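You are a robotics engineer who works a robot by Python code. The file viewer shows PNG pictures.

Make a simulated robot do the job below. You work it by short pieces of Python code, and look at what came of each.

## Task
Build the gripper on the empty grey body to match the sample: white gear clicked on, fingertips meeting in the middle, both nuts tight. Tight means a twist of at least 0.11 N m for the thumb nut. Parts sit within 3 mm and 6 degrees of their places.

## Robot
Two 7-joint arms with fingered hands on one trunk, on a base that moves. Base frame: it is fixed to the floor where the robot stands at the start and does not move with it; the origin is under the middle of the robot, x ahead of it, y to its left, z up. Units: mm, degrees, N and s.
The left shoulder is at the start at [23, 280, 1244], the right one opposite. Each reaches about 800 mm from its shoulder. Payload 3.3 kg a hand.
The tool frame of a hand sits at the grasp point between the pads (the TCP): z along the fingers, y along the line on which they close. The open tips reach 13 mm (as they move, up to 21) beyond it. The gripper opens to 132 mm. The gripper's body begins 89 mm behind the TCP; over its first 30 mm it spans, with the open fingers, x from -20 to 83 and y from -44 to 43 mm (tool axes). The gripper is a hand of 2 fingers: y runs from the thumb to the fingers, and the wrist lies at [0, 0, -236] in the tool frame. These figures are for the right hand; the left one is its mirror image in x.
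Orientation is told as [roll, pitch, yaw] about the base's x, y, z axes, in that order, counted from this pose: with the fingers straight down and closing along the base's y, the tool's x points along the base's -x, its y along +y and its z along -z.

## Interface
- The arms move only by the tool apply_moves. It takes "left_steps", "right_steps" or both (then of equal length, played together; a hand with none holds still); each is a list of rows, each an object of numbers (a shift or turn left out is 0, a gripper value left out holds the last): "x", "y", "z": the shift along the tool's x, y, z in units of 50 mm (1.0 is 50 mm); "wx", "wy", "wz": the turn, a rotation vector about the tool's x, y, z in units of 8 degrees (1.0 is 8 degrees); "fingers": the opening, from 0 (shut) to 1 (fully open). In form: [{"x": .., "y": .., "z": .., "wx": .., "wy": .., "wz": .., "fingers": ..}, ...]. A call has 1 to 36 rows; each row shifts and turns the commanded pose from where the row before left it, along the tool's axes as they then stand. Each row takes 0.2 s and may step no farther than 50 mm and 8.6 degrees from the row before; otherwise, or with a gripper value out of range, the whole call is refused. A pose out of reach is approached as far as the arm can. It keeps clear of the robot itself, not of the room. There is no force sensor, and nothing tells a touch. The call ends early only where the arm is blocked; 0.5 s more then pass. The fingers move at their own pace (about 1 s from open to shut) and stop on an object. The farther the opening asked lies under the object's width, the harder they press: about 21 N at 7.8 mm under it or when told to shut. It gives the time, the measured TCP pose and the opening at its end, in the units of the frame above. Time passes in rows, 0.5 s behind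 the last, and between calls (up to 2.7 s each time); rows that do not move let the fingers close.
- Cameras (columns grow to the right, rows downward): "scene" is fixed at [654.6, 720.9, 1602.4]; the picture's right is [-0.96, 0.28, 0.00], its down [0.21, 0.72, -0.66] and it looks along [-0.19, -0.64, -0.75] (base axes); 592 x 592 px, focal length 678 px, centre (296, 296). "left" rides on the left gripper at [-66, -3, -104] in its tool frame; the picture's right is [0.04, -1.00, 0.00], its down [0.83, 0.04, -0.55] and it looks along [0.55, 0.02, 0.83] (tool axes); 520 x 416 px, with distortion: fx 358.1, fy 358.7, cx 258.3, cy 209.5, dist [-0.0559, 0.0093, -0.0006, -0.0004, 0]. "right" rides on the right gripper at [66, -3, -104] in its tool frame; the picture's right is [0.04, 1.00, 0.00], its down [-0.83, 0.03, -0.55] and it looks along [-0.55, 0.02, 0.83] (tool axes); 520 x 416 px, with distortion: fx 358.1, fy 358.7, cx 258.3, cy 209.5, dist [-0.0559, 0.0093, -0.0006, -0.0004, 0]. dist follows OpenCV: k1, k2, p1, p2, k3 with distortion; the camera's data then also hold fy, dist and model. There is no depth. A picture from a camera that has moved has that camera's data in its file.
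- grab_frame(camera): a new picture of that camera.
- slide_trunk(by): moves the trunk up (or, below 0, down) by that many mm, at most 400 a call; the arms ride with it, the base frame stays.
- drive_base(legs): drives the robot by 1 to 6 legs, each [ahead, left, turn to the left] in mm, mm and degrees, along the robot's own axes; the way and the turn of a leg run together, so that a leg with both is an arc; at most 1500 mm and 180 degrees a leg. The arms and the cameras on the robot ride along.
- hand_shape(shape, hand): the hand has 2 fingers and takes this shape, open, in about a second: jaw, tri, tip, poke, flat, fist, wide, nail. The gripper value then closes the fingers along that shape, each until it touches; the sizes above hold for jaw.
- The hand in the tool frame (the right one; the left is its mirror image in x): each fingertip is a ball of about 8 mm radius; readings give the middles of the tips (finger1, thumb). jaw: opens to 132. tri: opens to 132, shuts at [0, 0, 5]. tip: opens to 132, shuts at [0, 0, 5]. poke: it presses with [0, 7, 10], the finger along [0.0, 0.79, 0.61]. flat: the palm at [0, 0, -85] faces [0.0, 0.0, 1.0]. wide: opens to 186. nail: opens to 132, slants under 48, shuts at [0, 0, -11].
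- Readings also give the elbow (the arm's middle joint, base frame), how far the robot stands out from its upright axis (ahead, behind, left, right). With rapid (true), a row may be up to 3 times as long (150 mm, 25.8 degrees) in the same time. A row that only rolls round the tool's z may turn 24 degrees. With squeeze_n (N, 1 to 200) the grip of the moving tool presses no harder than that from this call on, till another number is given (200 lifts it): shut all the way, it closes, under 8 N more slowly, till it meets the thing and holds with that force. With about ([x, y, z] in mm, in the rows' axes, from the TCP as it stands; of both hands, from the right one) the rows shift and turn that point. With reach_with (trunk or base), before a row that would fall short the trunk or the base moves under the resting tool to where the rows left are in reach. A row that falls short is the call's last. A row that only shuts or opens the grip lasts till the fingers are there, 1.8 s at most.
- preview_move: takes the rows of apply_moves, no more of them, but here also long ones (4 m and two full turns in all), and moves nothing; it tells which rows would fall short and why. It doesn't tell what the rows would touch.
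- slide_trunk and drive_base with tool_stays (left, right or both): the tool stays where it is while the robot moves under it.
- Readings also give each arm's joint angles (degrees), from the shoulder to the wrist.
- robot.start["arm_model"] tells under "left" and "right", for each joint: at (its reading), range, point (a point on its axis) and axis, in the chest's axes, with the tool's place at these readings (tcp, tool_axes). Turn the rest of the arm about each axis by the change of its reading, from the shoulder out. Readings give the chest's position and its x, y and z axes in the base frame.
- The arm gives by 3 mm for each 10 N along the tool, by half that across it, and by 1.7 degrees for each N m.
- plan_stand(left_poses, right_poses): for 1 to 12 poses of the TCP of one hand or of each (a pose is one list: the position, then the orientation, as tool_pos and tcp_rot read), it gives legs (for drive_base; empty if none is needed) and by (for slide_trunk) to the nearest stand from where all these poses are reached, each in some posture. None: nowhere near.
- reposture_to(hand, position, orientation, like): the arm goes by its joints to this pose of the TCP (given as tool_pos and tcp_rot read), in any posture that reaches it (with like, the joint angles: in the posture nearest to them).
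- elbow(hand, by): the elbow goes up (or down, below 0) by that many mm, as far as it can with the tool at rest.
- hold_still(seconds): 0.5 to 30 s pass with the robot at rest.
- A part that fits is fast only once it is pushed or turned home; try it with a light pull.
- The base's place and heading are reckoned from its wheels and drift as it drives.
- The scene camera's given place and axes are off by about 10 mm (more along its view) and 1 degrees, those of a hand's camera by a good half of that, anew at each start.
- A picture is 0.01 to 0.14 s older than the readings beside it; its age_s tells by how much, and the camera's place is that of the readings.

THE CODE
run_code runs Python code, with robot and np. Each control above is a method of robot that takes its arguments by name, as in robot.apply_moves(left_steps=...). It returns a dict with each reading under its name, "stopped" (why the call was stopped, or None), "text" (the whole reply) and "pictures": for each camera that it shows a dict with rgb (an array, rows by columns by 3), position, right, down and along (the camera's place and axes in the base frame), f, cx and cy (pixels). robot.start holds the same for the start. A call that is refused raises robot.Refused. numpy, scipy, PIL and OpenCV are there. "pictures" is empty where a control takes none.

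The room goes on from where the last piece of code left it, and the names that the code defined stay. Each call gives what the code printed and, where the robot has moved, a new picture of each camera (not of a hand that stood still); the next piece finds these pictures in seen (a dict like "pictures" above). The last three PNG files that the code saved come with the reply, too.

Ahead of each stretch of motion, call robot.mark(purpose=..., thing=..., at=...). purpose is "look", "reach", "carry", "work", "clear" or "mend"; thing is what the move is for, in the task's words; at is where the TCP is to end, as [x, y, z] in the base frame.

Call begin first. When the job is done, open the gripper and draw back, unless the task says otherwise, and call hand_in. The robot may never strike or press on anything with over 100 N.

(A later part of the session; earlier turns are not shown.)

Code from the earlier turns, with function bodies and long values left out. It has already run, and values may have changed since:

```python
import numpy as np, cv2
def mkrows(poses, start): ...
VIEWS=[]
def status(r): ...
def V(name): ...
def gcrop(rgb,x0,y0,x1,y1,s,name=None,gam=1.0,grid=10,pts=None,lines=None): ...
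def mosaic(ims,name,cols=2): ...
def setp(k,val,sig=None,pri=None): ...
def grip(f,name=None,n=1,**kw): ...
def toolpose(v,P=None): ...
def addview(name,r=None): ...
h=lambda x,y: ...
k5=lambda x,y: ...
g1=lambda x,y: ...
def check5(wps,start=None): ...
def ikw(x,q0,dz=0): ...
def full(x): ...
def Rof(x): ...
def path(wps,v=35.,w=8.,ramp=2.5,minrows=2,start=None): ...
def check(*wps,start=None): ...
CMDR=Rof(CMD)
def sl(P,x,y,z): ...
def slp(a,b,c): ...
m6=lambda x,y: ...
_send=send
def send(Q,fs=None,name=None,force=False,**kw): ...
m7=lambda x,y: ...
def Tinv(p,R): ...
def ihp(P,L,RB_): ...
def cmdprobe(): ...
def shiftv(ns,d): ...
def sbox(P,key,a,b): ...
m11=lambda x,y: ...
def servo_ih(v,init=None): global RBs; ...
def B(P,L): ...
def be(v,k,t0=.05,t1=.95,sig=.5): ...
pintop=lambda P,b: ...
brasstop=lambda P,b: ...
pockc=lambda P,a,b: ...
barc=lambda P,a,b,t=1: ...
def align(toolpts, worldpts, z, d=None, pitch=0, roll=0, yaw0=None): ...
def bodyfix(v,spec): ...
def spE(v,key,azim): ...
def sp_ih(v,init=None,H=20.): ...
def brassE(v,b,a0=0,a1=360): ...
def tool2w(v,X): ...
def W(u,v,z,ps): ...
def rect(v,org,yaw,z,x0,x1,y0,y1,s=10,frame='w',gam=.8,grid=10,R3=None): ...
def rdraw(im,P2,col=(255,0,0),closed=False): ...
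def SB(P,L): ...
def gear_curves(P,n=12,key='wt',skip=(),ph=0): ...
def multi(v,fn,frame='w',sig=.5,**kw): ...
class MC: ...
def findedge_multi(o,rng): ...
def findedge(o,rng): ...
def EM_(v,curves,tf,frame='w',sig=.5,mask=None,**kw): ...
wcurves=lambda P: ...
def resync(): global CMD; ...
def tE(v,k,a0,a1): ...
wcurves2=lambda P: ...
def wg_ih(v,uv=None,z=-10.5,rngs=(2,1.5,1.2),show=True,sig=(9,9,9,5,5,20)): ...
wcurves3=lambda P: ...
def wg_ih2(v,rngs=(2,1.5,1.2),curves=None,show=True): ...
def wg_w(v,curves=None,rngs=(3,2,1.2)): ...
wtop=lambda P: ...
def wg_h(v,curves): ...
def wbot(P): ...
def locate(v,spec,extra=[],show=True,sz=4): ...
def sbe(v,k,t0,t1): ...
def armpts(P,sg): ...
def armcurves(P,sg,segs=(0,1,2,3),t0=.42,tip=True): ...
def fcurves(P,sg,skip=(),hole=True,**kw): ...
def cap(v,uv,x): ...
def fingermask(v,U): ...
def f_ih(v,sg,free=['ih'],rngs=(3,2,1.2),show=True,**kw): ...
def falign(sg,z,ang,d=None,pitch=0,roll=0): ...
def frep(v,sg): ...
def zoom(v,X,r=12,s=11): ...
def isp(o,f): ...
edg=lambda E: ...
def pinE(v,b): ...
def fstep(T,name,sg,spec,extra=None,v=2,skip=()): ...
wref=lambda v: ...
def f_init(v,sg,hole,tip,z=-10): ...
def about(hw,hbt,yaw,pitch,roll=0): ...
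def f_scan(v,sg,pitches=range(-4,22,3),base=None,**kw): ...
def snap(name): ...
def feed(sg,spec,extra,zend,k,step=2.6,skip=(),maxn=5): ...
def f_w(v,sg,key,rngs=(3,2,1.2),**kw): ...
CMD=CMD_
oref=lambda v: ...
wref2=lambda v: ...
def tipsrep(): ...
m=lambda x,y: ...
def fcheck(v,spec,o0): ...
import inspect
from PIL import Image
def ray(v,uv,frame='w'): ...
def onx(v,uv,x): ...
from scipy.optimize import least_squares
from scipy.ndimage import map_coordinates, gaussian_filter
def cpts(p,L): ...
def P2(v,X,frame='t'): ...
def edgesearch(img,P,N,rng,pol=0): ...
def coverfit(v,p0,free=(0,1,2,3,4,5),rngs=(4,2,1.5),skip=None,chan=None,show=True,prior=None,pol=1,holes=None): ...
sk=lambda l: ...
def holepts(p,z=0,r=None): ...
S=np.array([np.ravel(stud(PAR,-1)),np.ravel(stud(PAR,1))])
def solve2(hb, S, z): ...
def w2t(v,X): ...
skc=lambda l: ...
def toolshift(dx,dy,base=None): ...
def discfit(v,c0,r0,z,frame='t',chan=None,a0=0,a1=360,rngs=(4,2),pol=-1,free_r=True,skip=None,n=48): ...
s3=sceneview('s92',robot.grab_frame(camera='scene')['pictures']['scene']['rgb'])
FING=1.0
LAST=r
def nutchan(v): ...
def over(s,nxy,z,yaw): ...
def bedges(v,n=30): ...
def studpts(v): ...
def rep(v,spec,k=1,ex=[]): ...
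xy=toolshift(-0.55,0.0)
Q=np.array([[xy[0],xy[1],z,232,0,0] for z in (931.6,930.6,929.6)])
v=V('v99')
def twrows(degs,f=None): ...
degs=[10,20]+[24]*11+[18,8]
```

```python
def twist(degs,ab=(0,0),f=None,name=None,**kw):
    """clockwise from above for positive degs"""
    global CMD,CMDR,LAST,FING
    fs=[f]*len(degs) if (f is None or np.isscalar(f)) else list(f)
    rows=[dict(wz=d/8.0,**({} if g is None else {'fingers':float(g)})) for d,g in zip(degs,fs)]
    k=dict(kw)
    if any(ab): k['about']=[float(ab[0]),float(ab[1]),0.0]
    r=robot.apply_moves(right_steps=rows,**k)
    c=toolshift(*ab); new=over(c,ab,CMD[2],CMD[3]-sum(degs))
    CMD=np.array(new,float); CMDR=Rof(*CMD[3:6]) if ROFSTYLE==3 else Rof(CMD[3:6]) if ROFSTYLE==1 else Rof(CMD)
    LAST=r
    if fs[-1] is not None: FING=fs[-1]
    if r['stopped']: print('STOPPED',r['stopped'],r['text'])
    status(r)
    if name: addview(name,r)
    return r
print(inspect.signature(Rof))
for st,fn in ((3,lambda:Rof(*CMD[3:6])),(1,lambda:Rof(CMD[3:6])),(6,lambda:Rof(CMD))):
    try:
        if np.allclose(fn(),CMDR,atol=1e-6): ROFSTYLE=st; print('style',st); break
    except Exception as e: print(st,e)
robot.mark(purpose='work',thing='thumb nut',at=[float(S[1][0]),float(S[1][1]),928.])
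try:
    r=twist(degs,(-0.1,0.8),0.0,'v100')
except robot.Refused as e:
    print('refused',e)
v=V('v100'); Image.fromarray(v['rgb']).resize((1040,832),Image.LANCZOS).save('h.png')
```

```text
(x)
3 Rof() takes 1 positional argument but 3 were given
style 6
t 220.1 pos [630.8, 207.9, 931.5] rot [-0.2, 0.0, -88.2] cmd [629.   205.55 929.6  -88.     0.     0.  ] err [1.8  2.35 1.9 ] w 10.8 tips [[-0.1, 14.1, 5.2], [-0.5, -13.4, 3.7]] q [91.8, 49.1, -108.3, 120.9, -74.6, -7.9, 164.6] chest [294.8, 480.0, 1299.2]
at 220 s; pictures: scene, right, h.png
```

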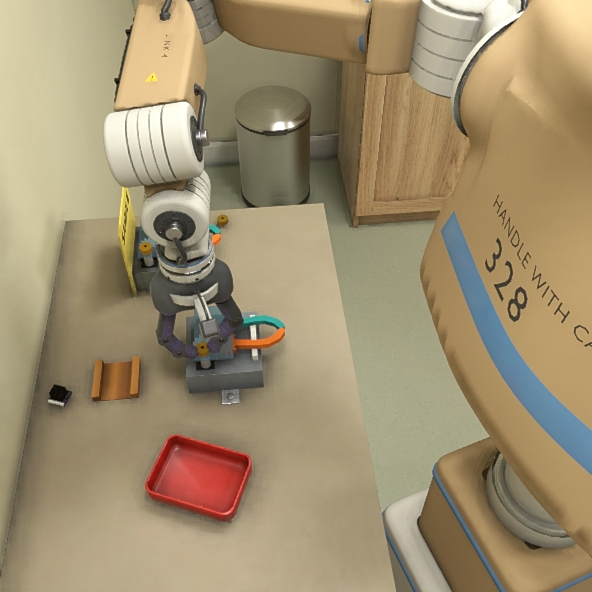

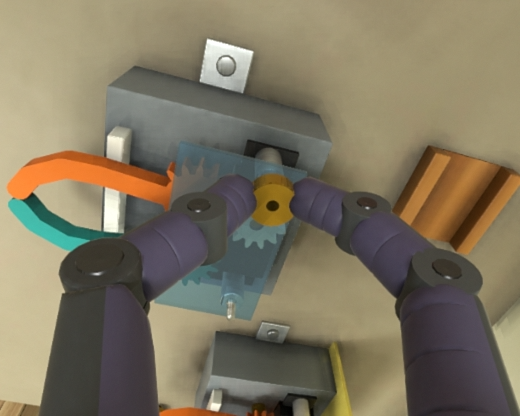

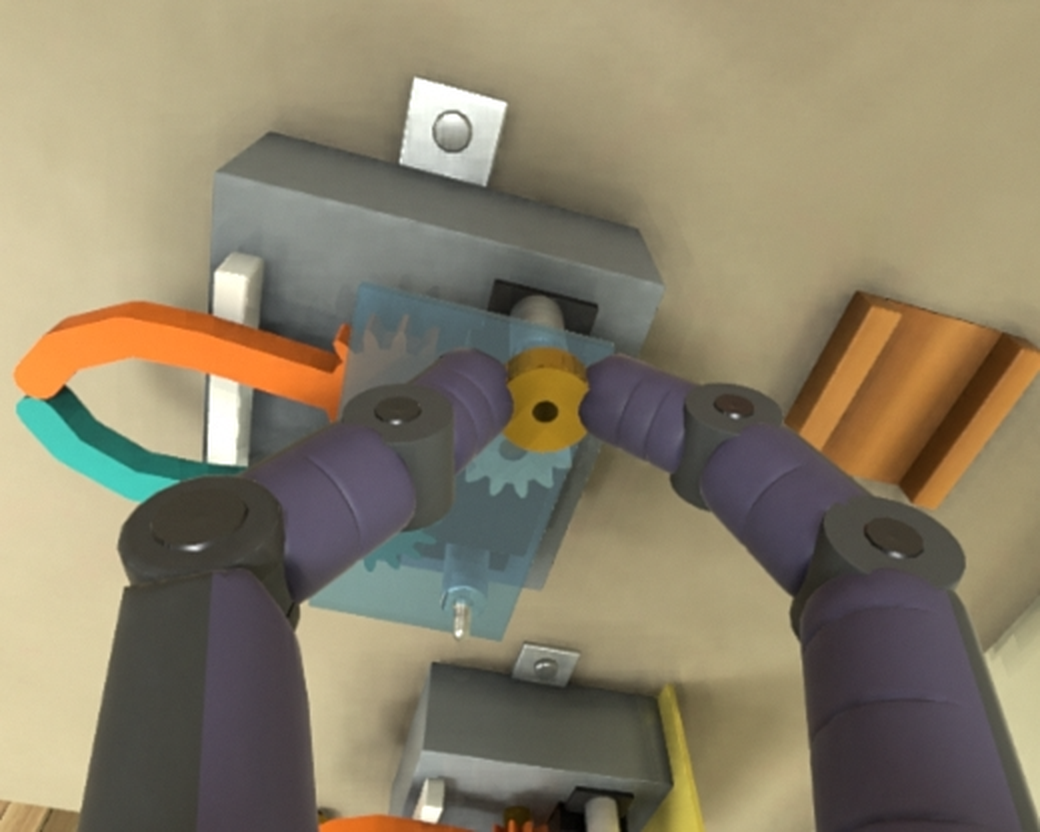

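```python
def holepx(v,c0,r=5.8):
    im=v['rgb'].astype(float); g=gaussian_filter(im[...,0],0.5)
    c=np.array(c0,float)
    th=np.linspace(0,2*np.pi,24,endpoint=False); N=np.c_[np.cos(th),np.sin(th)]
    ax=np.array([r*1.05,r*0.9])
    for rng in (3,2,1.5):
        P=c+N*ax; o=edgesearch(g,P,N,rng,1); Pm=P+o[:,:1]*N
        s=least_squares(lambda y:(np.linalg.norm((Pm-y[:2])/y[2:],axis=1)-1)*r/0.3,np.r_[c,ax],loss='soft_l1'); c=s.x[:2]; ax=s.x[2:]
    return c,ax
def nutz(v,k,c0=(272.5,205.5)):
    c,ax=holepx(v,c0)
    zs=np.arange(922,936,0.02); X=np.c_[np.full(len(zs),S[k][0]),np.full(len(zs),S[k][1]),zs]
    d=P2(v,X,'w')-c; i=np.argmin(np.linalg.norm(d,axis=1))
    return zs[i],d[i],c,ax
def rep(v,spec,k=1,ex=[],c0=(272.5,205.5),img=True):
    o=locate(v,spec,ex)
    St=w2t(v,S); z,d,c,ax=nutz(v,k,c0)
    print(v['name'],'stud in tool',np.round(St[k],2),'hand z',round(921.61+St[k][2],2),'nut top z',round(z,2),'side px',np.round(d,2),'hole',np.round(c,2),np.round(ax,2))
    if img: gcrop(v['rgb'],90,35,400,335,4,'m.png',gam=0.8,pts=[(bedges(v),'red'),(studpts(v),'yellow'),(c[None],'cyan')])
sp232=[('v+',0.03,0.97),('u+',0.67,0.97),('u-',0.85,0.97)]
rep(V('v99'),sp232,img=False)
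sp272=[('v+',0.03,0.97),('u+',0.82,0.97),('u+',0.03,0.4),('u-',0.85,0.97),('bar0',0.35,0.55),('bar1',0.35,0.55),('bar0',0.85,0.95),('bar1',0.85,0.95)]
rep(V('v100'),sp272)
mosaic([gcrop(V(n)['rgb'],240,160,305,235,10,gam=0.8) for n in ('v99','v100')],'m2.png',2)
```

```text
d_v99 [ 0.82  0.71  1.23 -0.   -0.03 -0.11] +- [0.12 0.14 0.24 0.12 0.12 0.09]
rms {'v99': 0.21}
v99 stud in tool [-0.76  0.57  9.22] hand z 930.83 nut top z 929.14 side px [-0.96  0.09] hole [272.62 205.52] [6.21 5.22]
d_v100 [ 0.43  0.86  1.1  -0.02  0.02  0.02] +- [0.12 0.1  0.13 0.11 0.11 0.06]
rms {'v100': 0.35}
v100 stud in tool [-0.62  0.58  9.09] hand z 930.7 nut top z 929.14 side px [-0.48  0.04] hole [272.2  205.46] [6.19 5.2 ]
at 220 s; pictures: m.png, m2.png
```

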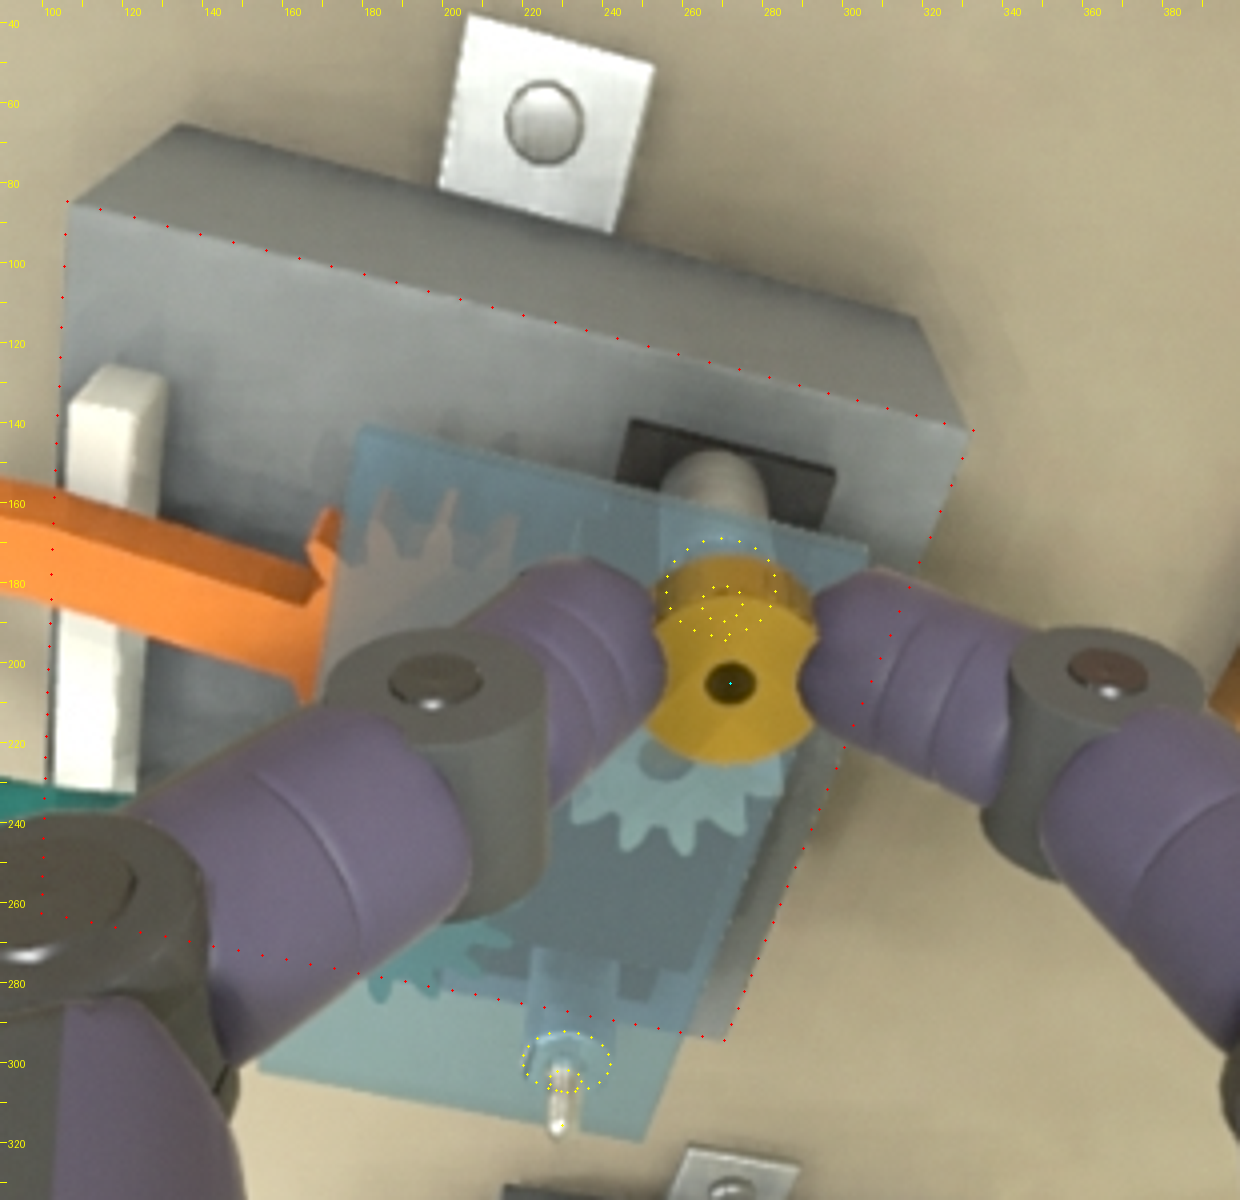

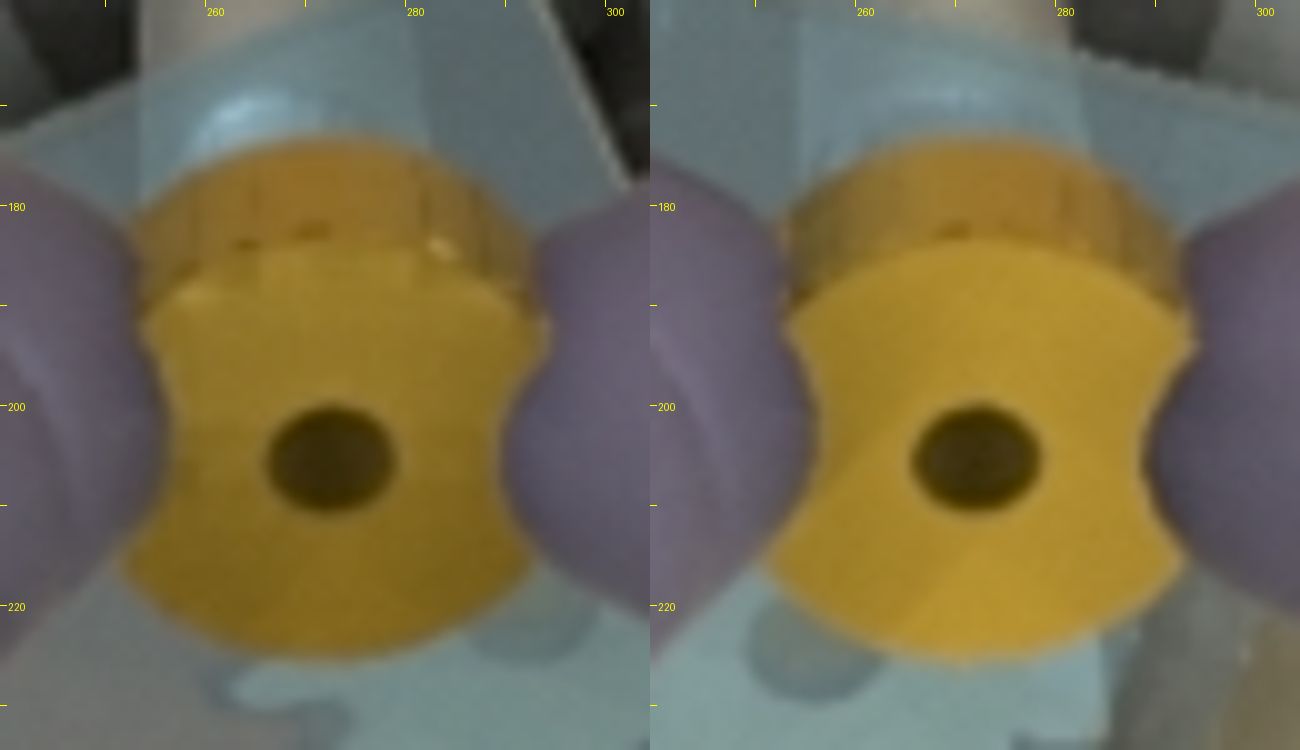

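```python
r=grip(0.215)
r=send(np.array([[629.8,205.6,929.6,-81,0,0]]),[0.215]) if False else r
# one call: small recentring with the first turning row, then the wind-back
def rewind(total,xy,z,f,name=None,first=7.0):
    global CMD,CMDR,LAST,FING
    c=np.array(CMD,float); q=np.array([xy[0],xy[1],z,c[3]+first,0,0])
    R0=Rof(c); d=R0.T@(q[:3]-c[:3])/50
    rest=total-first; n=int(np.ceil((rest-10)/24)); dg=[(rest-10)/n]*n+[10]
    rows=[dict(x=d[0],y=d[1],z=d[2],wz=-first/8,fingers=f)]+[dict(wz=-g/8,fingers=f) for g in dg]
    r=robot.apply_moves(right_steps=rows)
    q[3]=c[3]+total; CMD=q; CMDR=Rof(CMD); LAST=r; FING=f
    if r['stopped']: print('STOPPED',r['stopped'],r['text'])
    status(r)
    if name: addview(name,r)
    return r
print(r['text'][:200])
r=rewind(324,(629.8,205.6),929.3,0.215,'v101')
rep(V('v101'),sp232)
mosaic([gcrop(V(n)['rgb'],240,160,305,235,10,gam=0.8) for n in ('v100','v101')],'m2.png',2)
```

```text
t 221.2 pos [628.9, 206.6, 931.6] rot [-0.3, -0.1, -88.1] cmd [629.   205.55 929.6  -88.     0.     0.  ] err [-0.1   1.05  2.  ] w 28.9 tips [[-0.7, 23.6, 5.2], [0.3, -23.3, 6.0]] q [91.8, 49.2, -108.3, 121.1, -74.6, -8.1, 164.6] chest [295.0, 479.5, 1299.1]
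t: 221.2
left_tool_pos: [597.6, 749.2, 1165.1]
left_tcp_rot: [0.0, 0.0, 5.9]
left_grip_width: 132.0
left_shape: jaw
left_fingertips: [[0.3, 74.0, 4.5], [-0.3, -75.0, 4.8]]
left_joint angles: [135.5, 3
t 224.6 pos [630.7, 208.5, 930.3] rot [-0.1, 0.0, -123.8] cmd [629.8 205.6 929.3 236.    0.    0. ] err [0.9 2.9 1. ] w 28.8 tips [[-0.1, 22.3, 5.3], [0.3, -23.0, 5.1]] q [103.4, 45.1, -124.9, 121.9, -63.4, -5.3, -157.5] chest [297.5, 480.3, 1294.5]
d_v101 [ 0.5   1.86 -0.15  0.02  0.03  0.07] +- [0.12 0.14 0.23 0.12 0.12 0.09]
rms {'v101': 0.18}
v101 stud in tool [-1.51  0.7   7.54] hand z 929.15 nut top z 929.08 side px [-0.48  0.03] hole [272.58 209.85] [6.2  5.29]
at 225 s; pictures: scene, right, m.png, m2.png
```

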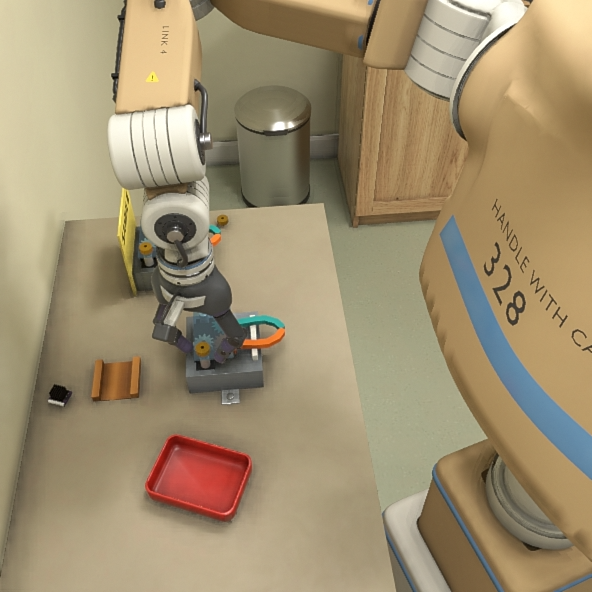

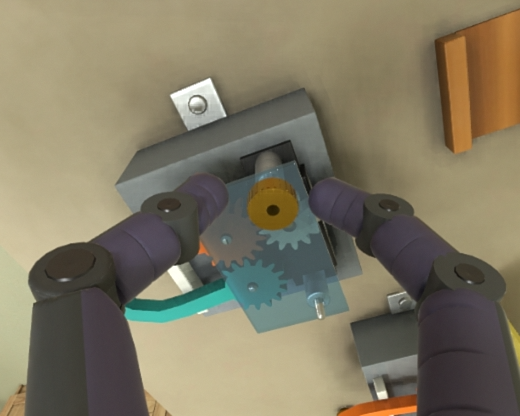

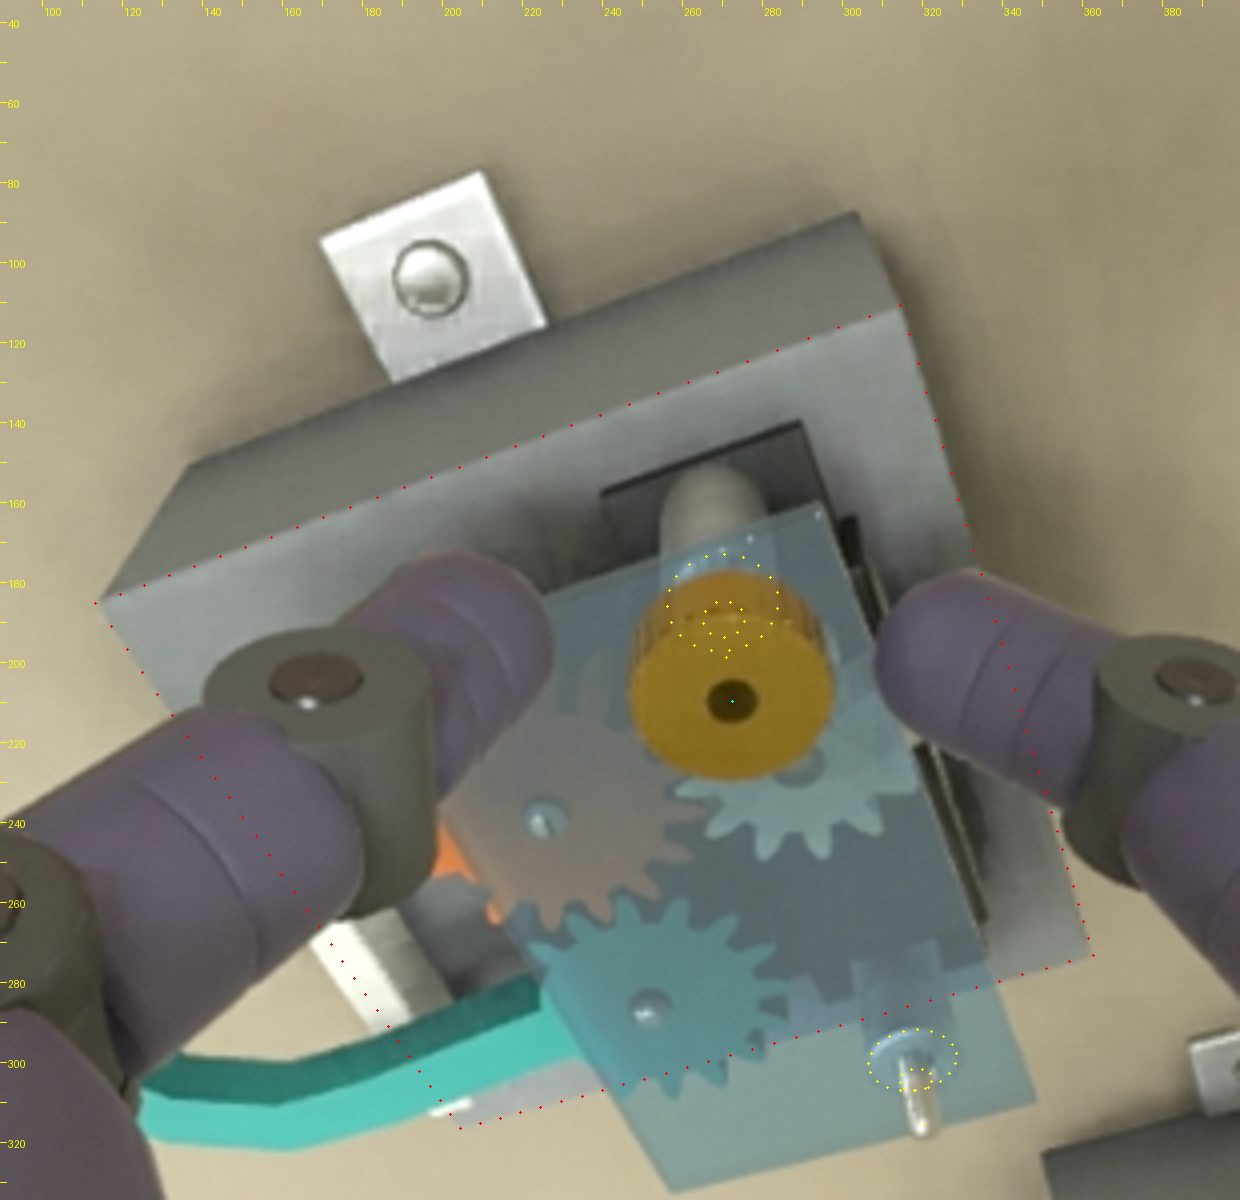

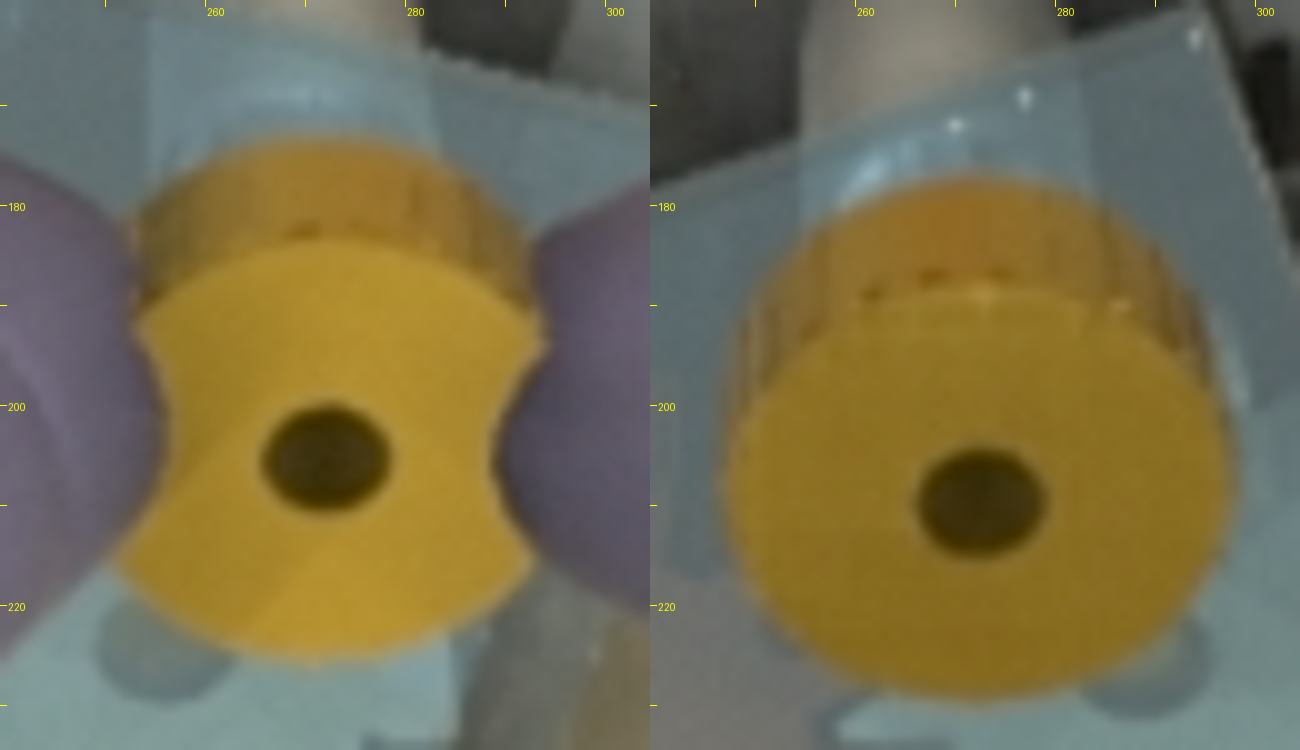

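```python
def stroke(dx,dy,press,total,name=None,tail=(18,8),**kw):
    global CMD,CMDR,LAST,FING
    rows=[]
    if abs(dx)+abs(dy)>0.05: rows.append(dict(x=dx/50,y=dy/50,fingers=FING))
    rows.append(dict(fingers=0.0))
    rows.append(dict(z=press/50,wz=6/8,fingers=0.0))
    rest=total-6-16-sum(tail); n=int(np.ceil(rest/24)); dg=[16]+[rest/n]*n+list(tail)
    rows+=[dict(wz=g/8,fingers=0.0) for g in dg]
    r=robot.apply_moves(right_steps=rows,**kw)
    xy=toolshift(dx,dy); CMD=np.array([xy[0],xy[1],CMD[2]-press,CMD[3]-total,0,0]); CMDR=Rof(CMD); LAST=r; FING=0.0
    if r['stopped']: print('STOPPED',r['stopped'],r['text'])
    status(r)
    if name: addview(name,r)
    return r
r=stroke(-1.2,0.3,0.9,324,'v102')
rep(V('v102'),sp272)
mosaic([gcrop(V(n)['rgb'],240,160,305,235,10,gam=0.8) for n in ('v101','v102')],'m2.png',2)
```

```text
t 229.1 pos [630.2, 193.3, 930.2] rot [0.0, -1.0, -88.0] cmd [629.38 204.44 928.4  -88.     0.     0.  ] err [  0.82 -11.14   1.8 ] w 0.3 tips [[0.2, 3.2, 1.7], [0.4, -4.3, 3.4]] q [93.8, 49.2, -110.7, 121.3, -74.5, -7.8, 164.6] chest [294.3, 473.9, 1294.9]
d_v102 [1.82 1.34 1.16 0.02 0.06 0.24] +- [0.13 0.2  0.16 0.11 0.12 0.09]
rms {'v102': 0.31}
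v102 stud in tool [ 0.07 -1.16  7.95] hand z 929.56 nut top z 931.74 side px [-6.37  0.37] hole [273.66 209.12] [6.22 6.93]
at 229 s; pictures: scene, right, left, m.png, m2.png
```

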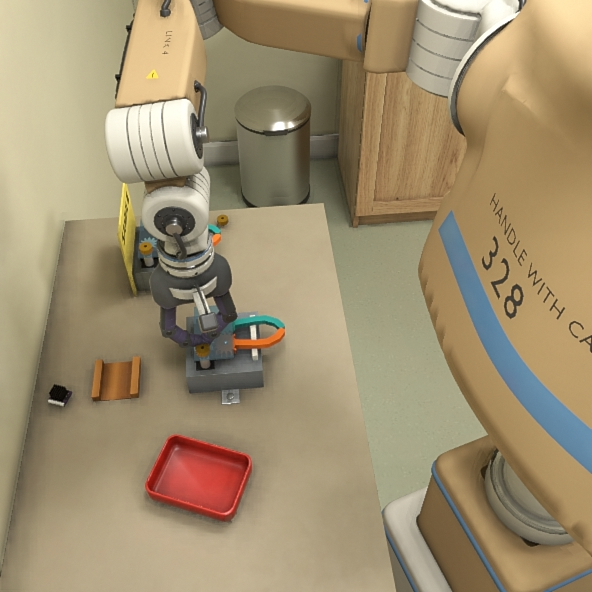

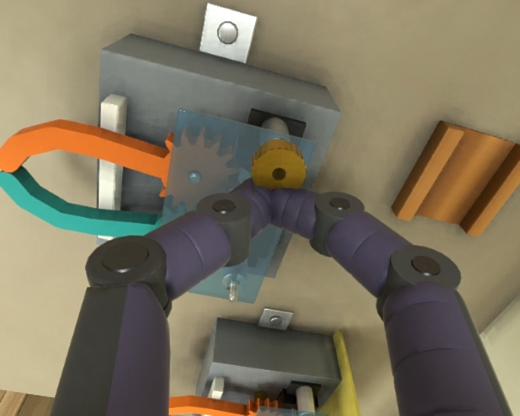

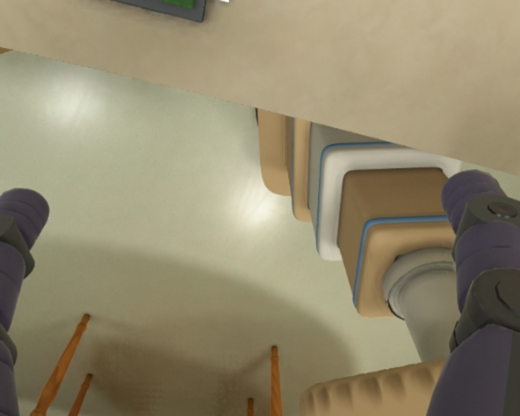

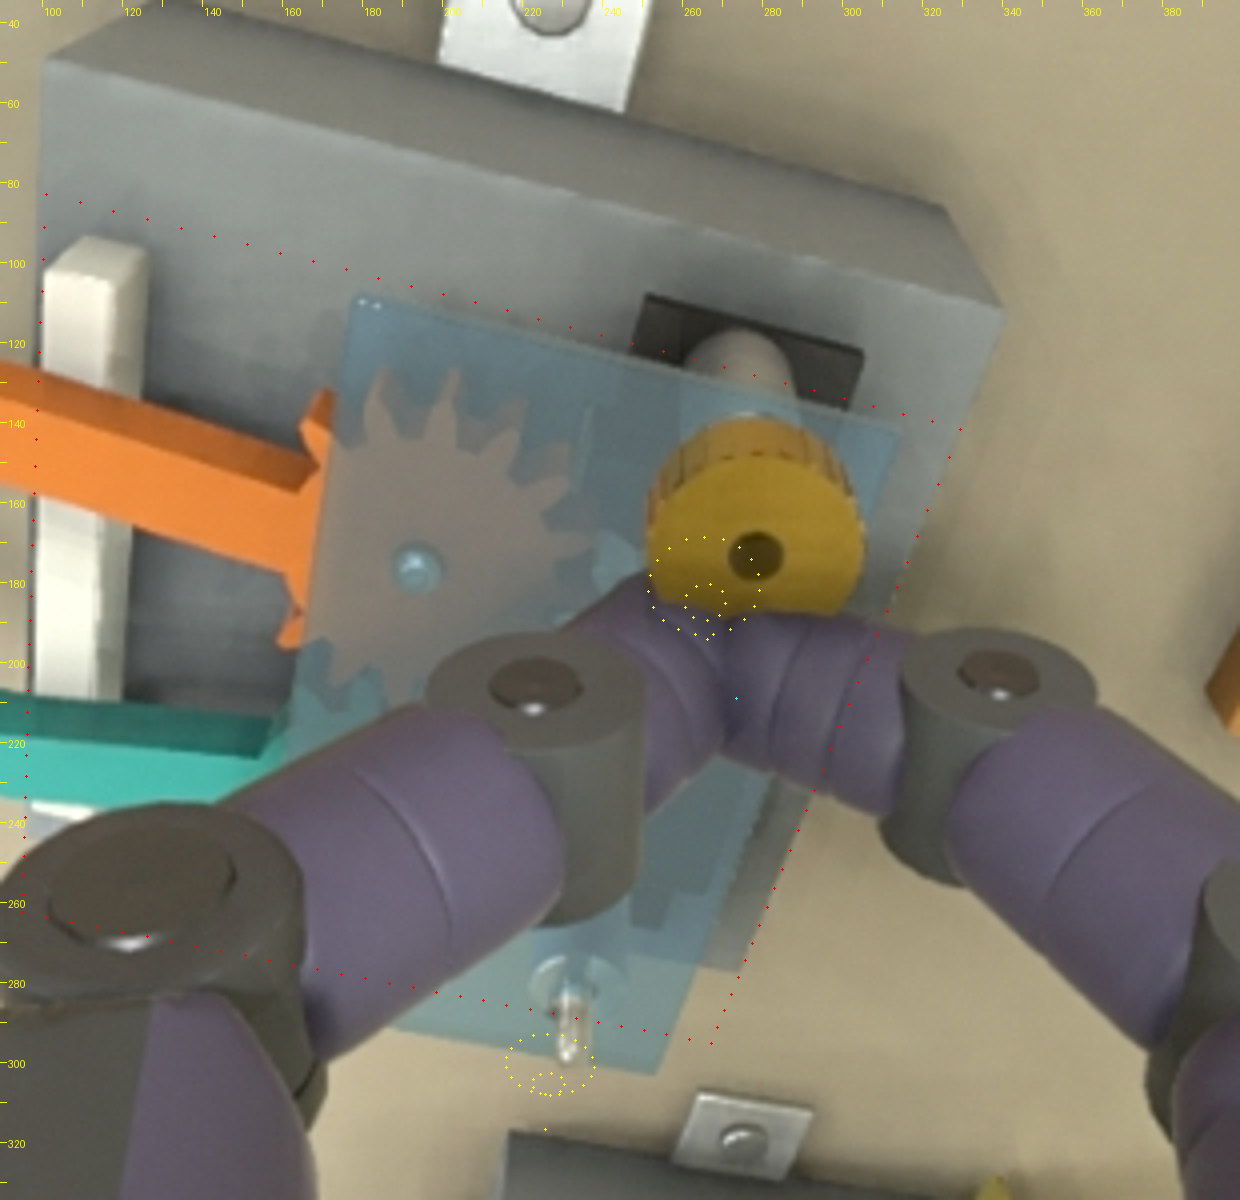

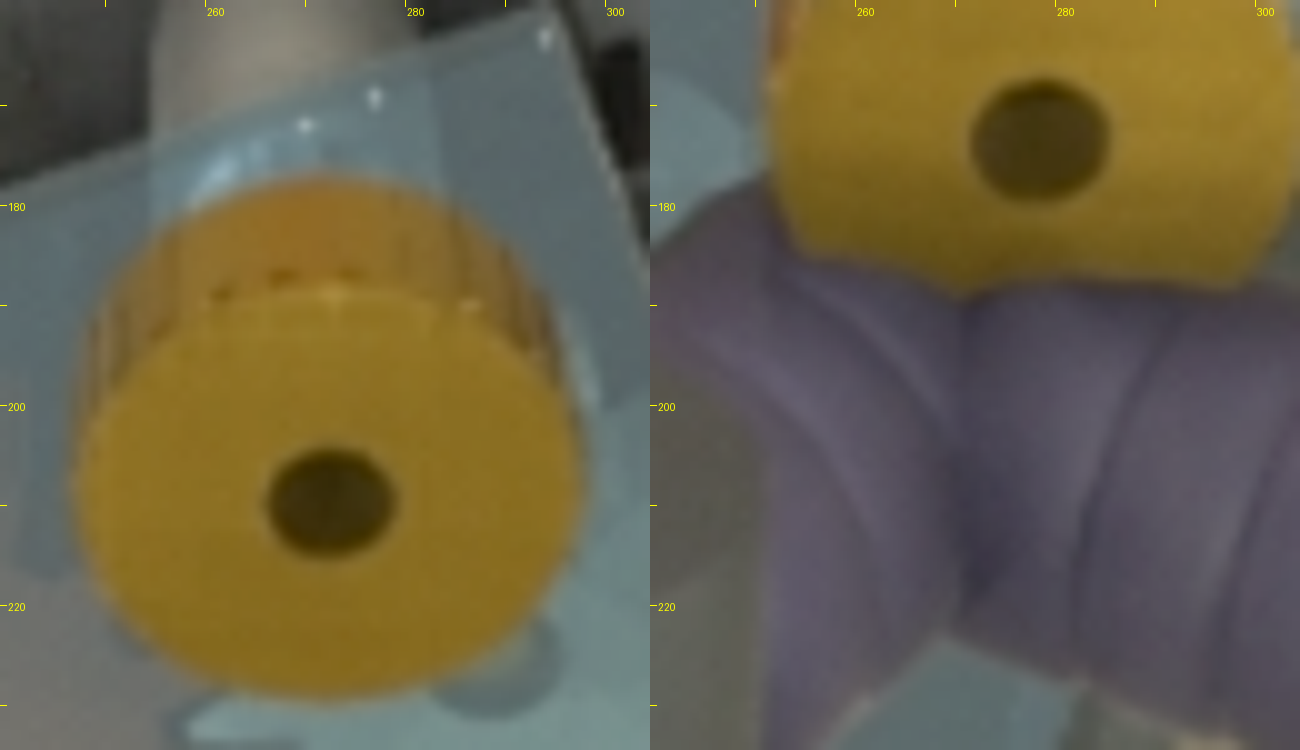

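```python
print(LAST['text'])
v=V('v102')
print({k:(np.round(x,2) if isinstance(x,np.ndarray) and x.size<10 else type(x)) for k,x in v.items()})
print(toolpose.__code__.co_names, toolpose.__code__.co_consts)
```

```text
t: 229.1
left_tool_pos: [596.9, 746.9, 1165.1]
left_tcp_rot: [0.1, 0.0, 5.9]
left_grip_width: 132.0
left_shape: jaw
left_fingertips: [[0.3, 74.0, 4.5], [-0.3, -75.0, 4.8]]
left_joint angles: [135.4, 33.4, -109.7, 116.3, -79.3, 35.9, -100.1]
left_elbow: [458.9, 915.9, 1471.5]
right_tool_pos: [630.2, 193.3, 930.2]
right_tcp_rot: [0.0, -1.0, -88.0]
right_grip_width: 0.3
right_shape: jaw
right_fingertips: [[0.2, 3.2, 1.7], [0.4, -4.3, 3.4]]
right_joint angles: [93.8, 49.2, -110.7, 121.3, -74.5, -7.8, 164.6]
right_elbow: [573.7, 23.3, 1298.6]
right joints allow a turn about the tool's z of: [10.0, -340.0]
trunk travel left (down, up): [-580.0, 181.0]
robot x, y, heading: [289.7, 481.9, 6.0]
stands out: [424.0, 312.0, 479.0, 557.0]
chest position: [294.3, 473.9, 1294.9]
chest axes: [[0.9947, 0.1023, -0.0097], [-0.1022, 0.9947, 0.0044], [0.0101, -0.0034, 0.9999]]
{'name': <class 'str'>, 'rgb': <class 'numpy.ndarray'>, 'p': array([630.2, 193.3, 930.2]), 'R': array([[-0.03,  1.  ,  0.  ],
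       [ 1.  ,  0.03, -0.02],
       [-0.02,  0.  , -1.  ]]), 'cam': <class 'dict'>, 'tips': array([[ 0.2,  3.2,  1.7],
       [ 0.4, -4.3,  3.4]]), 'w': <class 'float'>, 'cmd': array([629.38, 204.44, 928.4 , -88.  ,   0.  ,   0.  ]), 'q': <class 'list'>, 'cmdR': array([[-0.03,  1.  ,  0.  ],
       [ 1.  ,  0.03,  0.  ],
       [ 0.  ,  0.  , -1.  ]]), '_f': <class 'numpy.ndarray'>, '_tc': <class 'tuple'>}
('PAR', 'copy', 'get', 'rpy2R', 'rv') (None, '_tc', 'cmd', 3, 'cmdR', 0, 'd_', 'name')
at 229 s; pictures: none, as the robot has not moved
```

```python
def recast(v,name):
    w={k:x for k,x in v.items() if k not in ('_tc',)}
    w['name']=name; w['cmd']=np.r_[v['p'],v['cmd'][3:]]; w['cmdR']=v['R'].copy(); VIEWS.append(w); setp('d_'+name,np.zeros(6),[1.5,1.5,1.5,.12,.12,.12]); return w
w=recast(V('v102'),'v102r')
sp=[('v+',0.03,0.97),('u+',0.75,0.97),('u+',0.03,0.2),('u-',0.85,0.97),('bar0',0.3,0.55),('bar1',0.3,0.55),('bar0',0.8,0.95),('bar1',0.8,0.95),('v-',0.75,0.97)]
rep(w,sp,c0=(278.5,173.5))
```

```text
d_v102r [-1.46 -0.56 -1.46  0.02 -0.01 -0.02] +- [0.11 0.09 0.11 0.09 0.11 0.06]
rms {'v102r': 0.32}
v102r stud in tool [13.14  1.74  6.91] hand z 928.52 nut top z 928.58 side px [-0.78  0.09] hole [278.55 173.58] [6.76 6.  ]
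at 229 s; pictures: m.png
```

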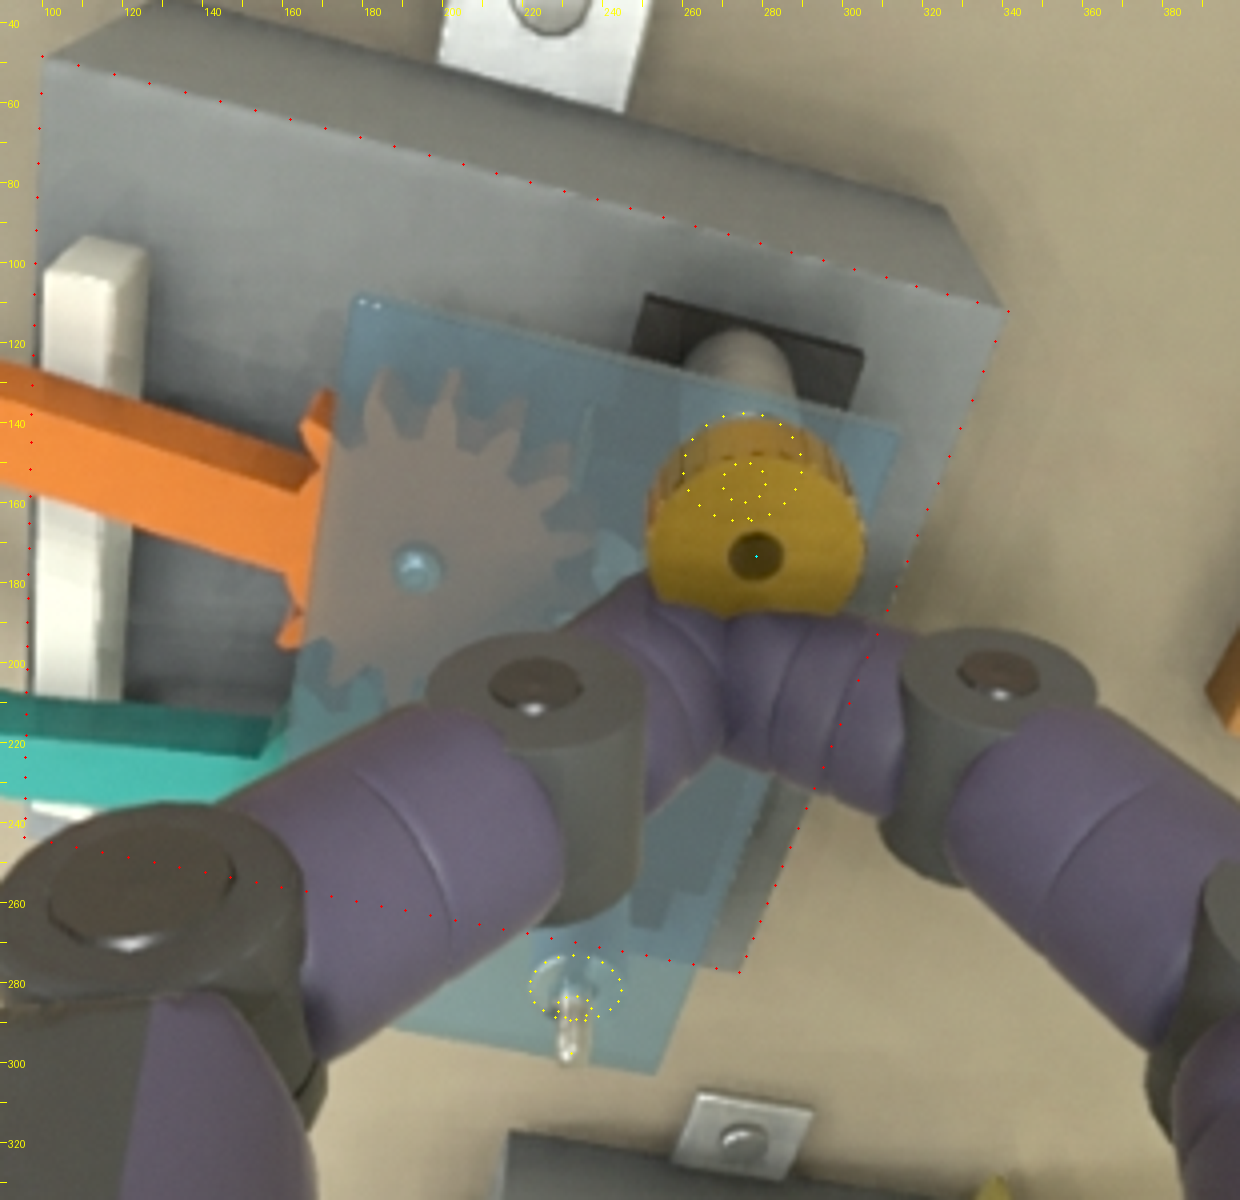

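```python
robot.mark(purpose='mend',thing='thumb nut',at=[float(S[1][0]),float(S[1][1]),928.5])
r=grip(0.215,name='v103',n=2)
rep(V('v103'),sp272)
mosaic([gcrop(V(n)['rgb'],240,160,305,235,10,gam=0.8) for n in ('v101','v103')],'m2.png',2)
```

```text
t 230.6 pos [629.7, 204.3, 929.9] rot [-0.2, -0.1, -87.9] cmd [629.38 204.44 928.4  -88.     0.     0.  ] err [ 0.32 -0.14  1.5 ] w 31.0 tips [[0.1, 23.0, 5.4], [0.3, -26.4, 5.0]] q [93.5, 48.9, -110.4, 121.1, -73.4, -7.5, 164.6] chest [296.0, 479.1, 1296.2]
d_v103 [-0.16  0.24  0.5  -0.07 -0.    0.06] +- [0.11 0.1  0.13 0.11 0.11 0.06]
rms {'v103': 0.39}
v103 stud in tool [1.11 0.85 7.29] hand z 928.9 nut top z 928.78 side px [-0.41  0.05] hole [273.38 203.54] [6.33 5.4 ]
at 231 s; pictures: scene, right, m.png, m2.png
```

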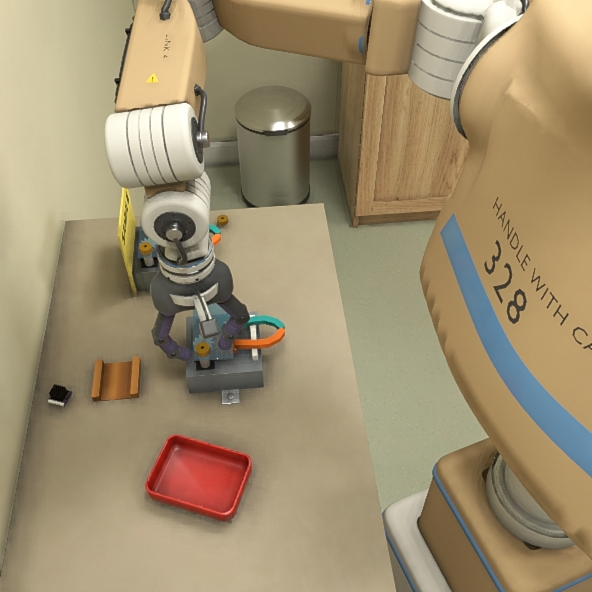

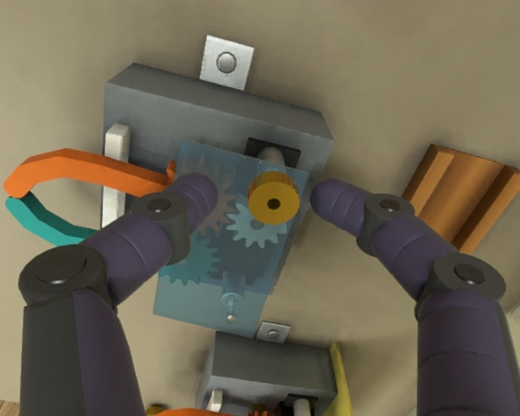

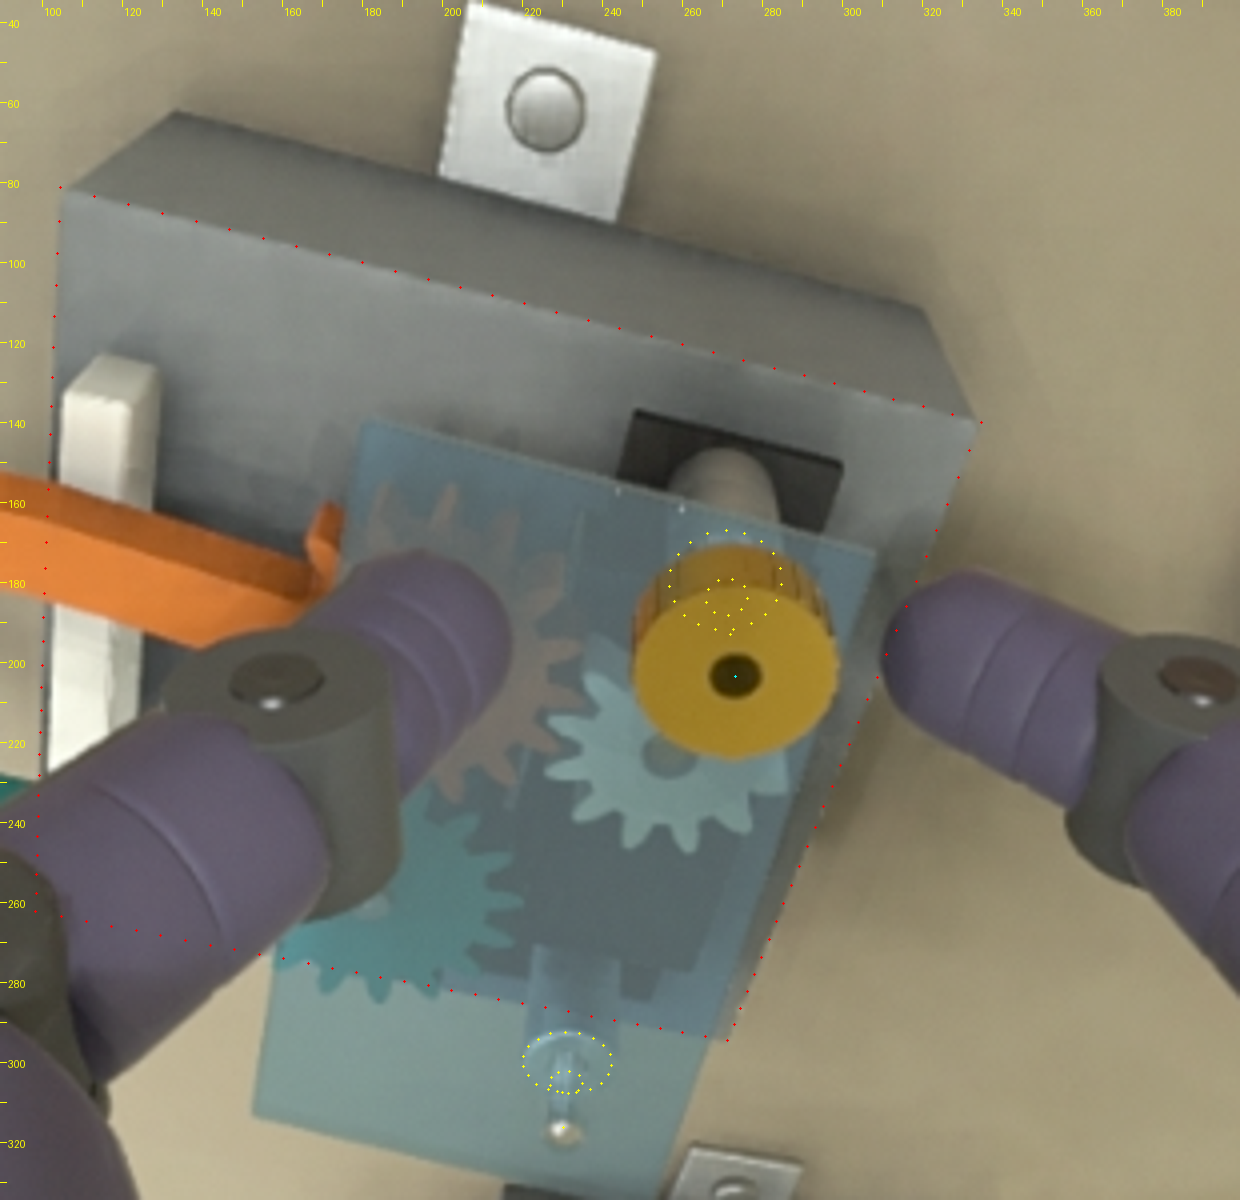

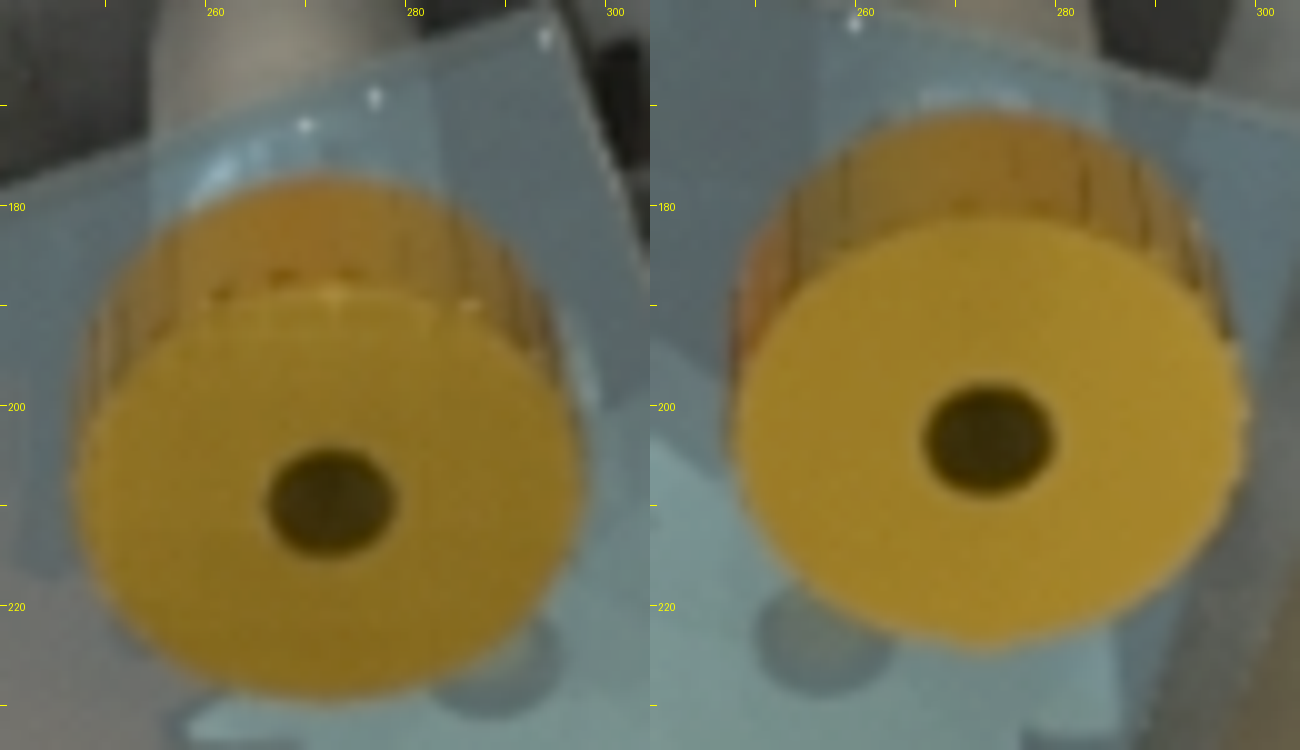

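```python
snap('v104')
v=V('v104')
o=locate(v,sp272,[])
ims=[gcrop(V(n)['rgb'],135,255,285,345,8,gam=0.9) for n in ('v100','v104')]
mosaic(ims,'m.png',1)
s4=robot.grab_frame(camera='scene')['pictures']['scene']['rgb']
mosaic([gcrop(s3['rgb'],175,290,295,400,7),gcrop(s4,175,290,295,400,7)],'m2.png',2)
gcrop(v['rgb'],210,280,250,335,20,'m3.png');
```

```text
d_v104 [-0.16  0.22  0.48 -0.06  0.01  0.05] +- [0.11 0.1  0.13 0.11 0.11 0.06]
rms {'v104': 0.38}
at 231 s; pictures: m.png, m2.png, m3.png
```

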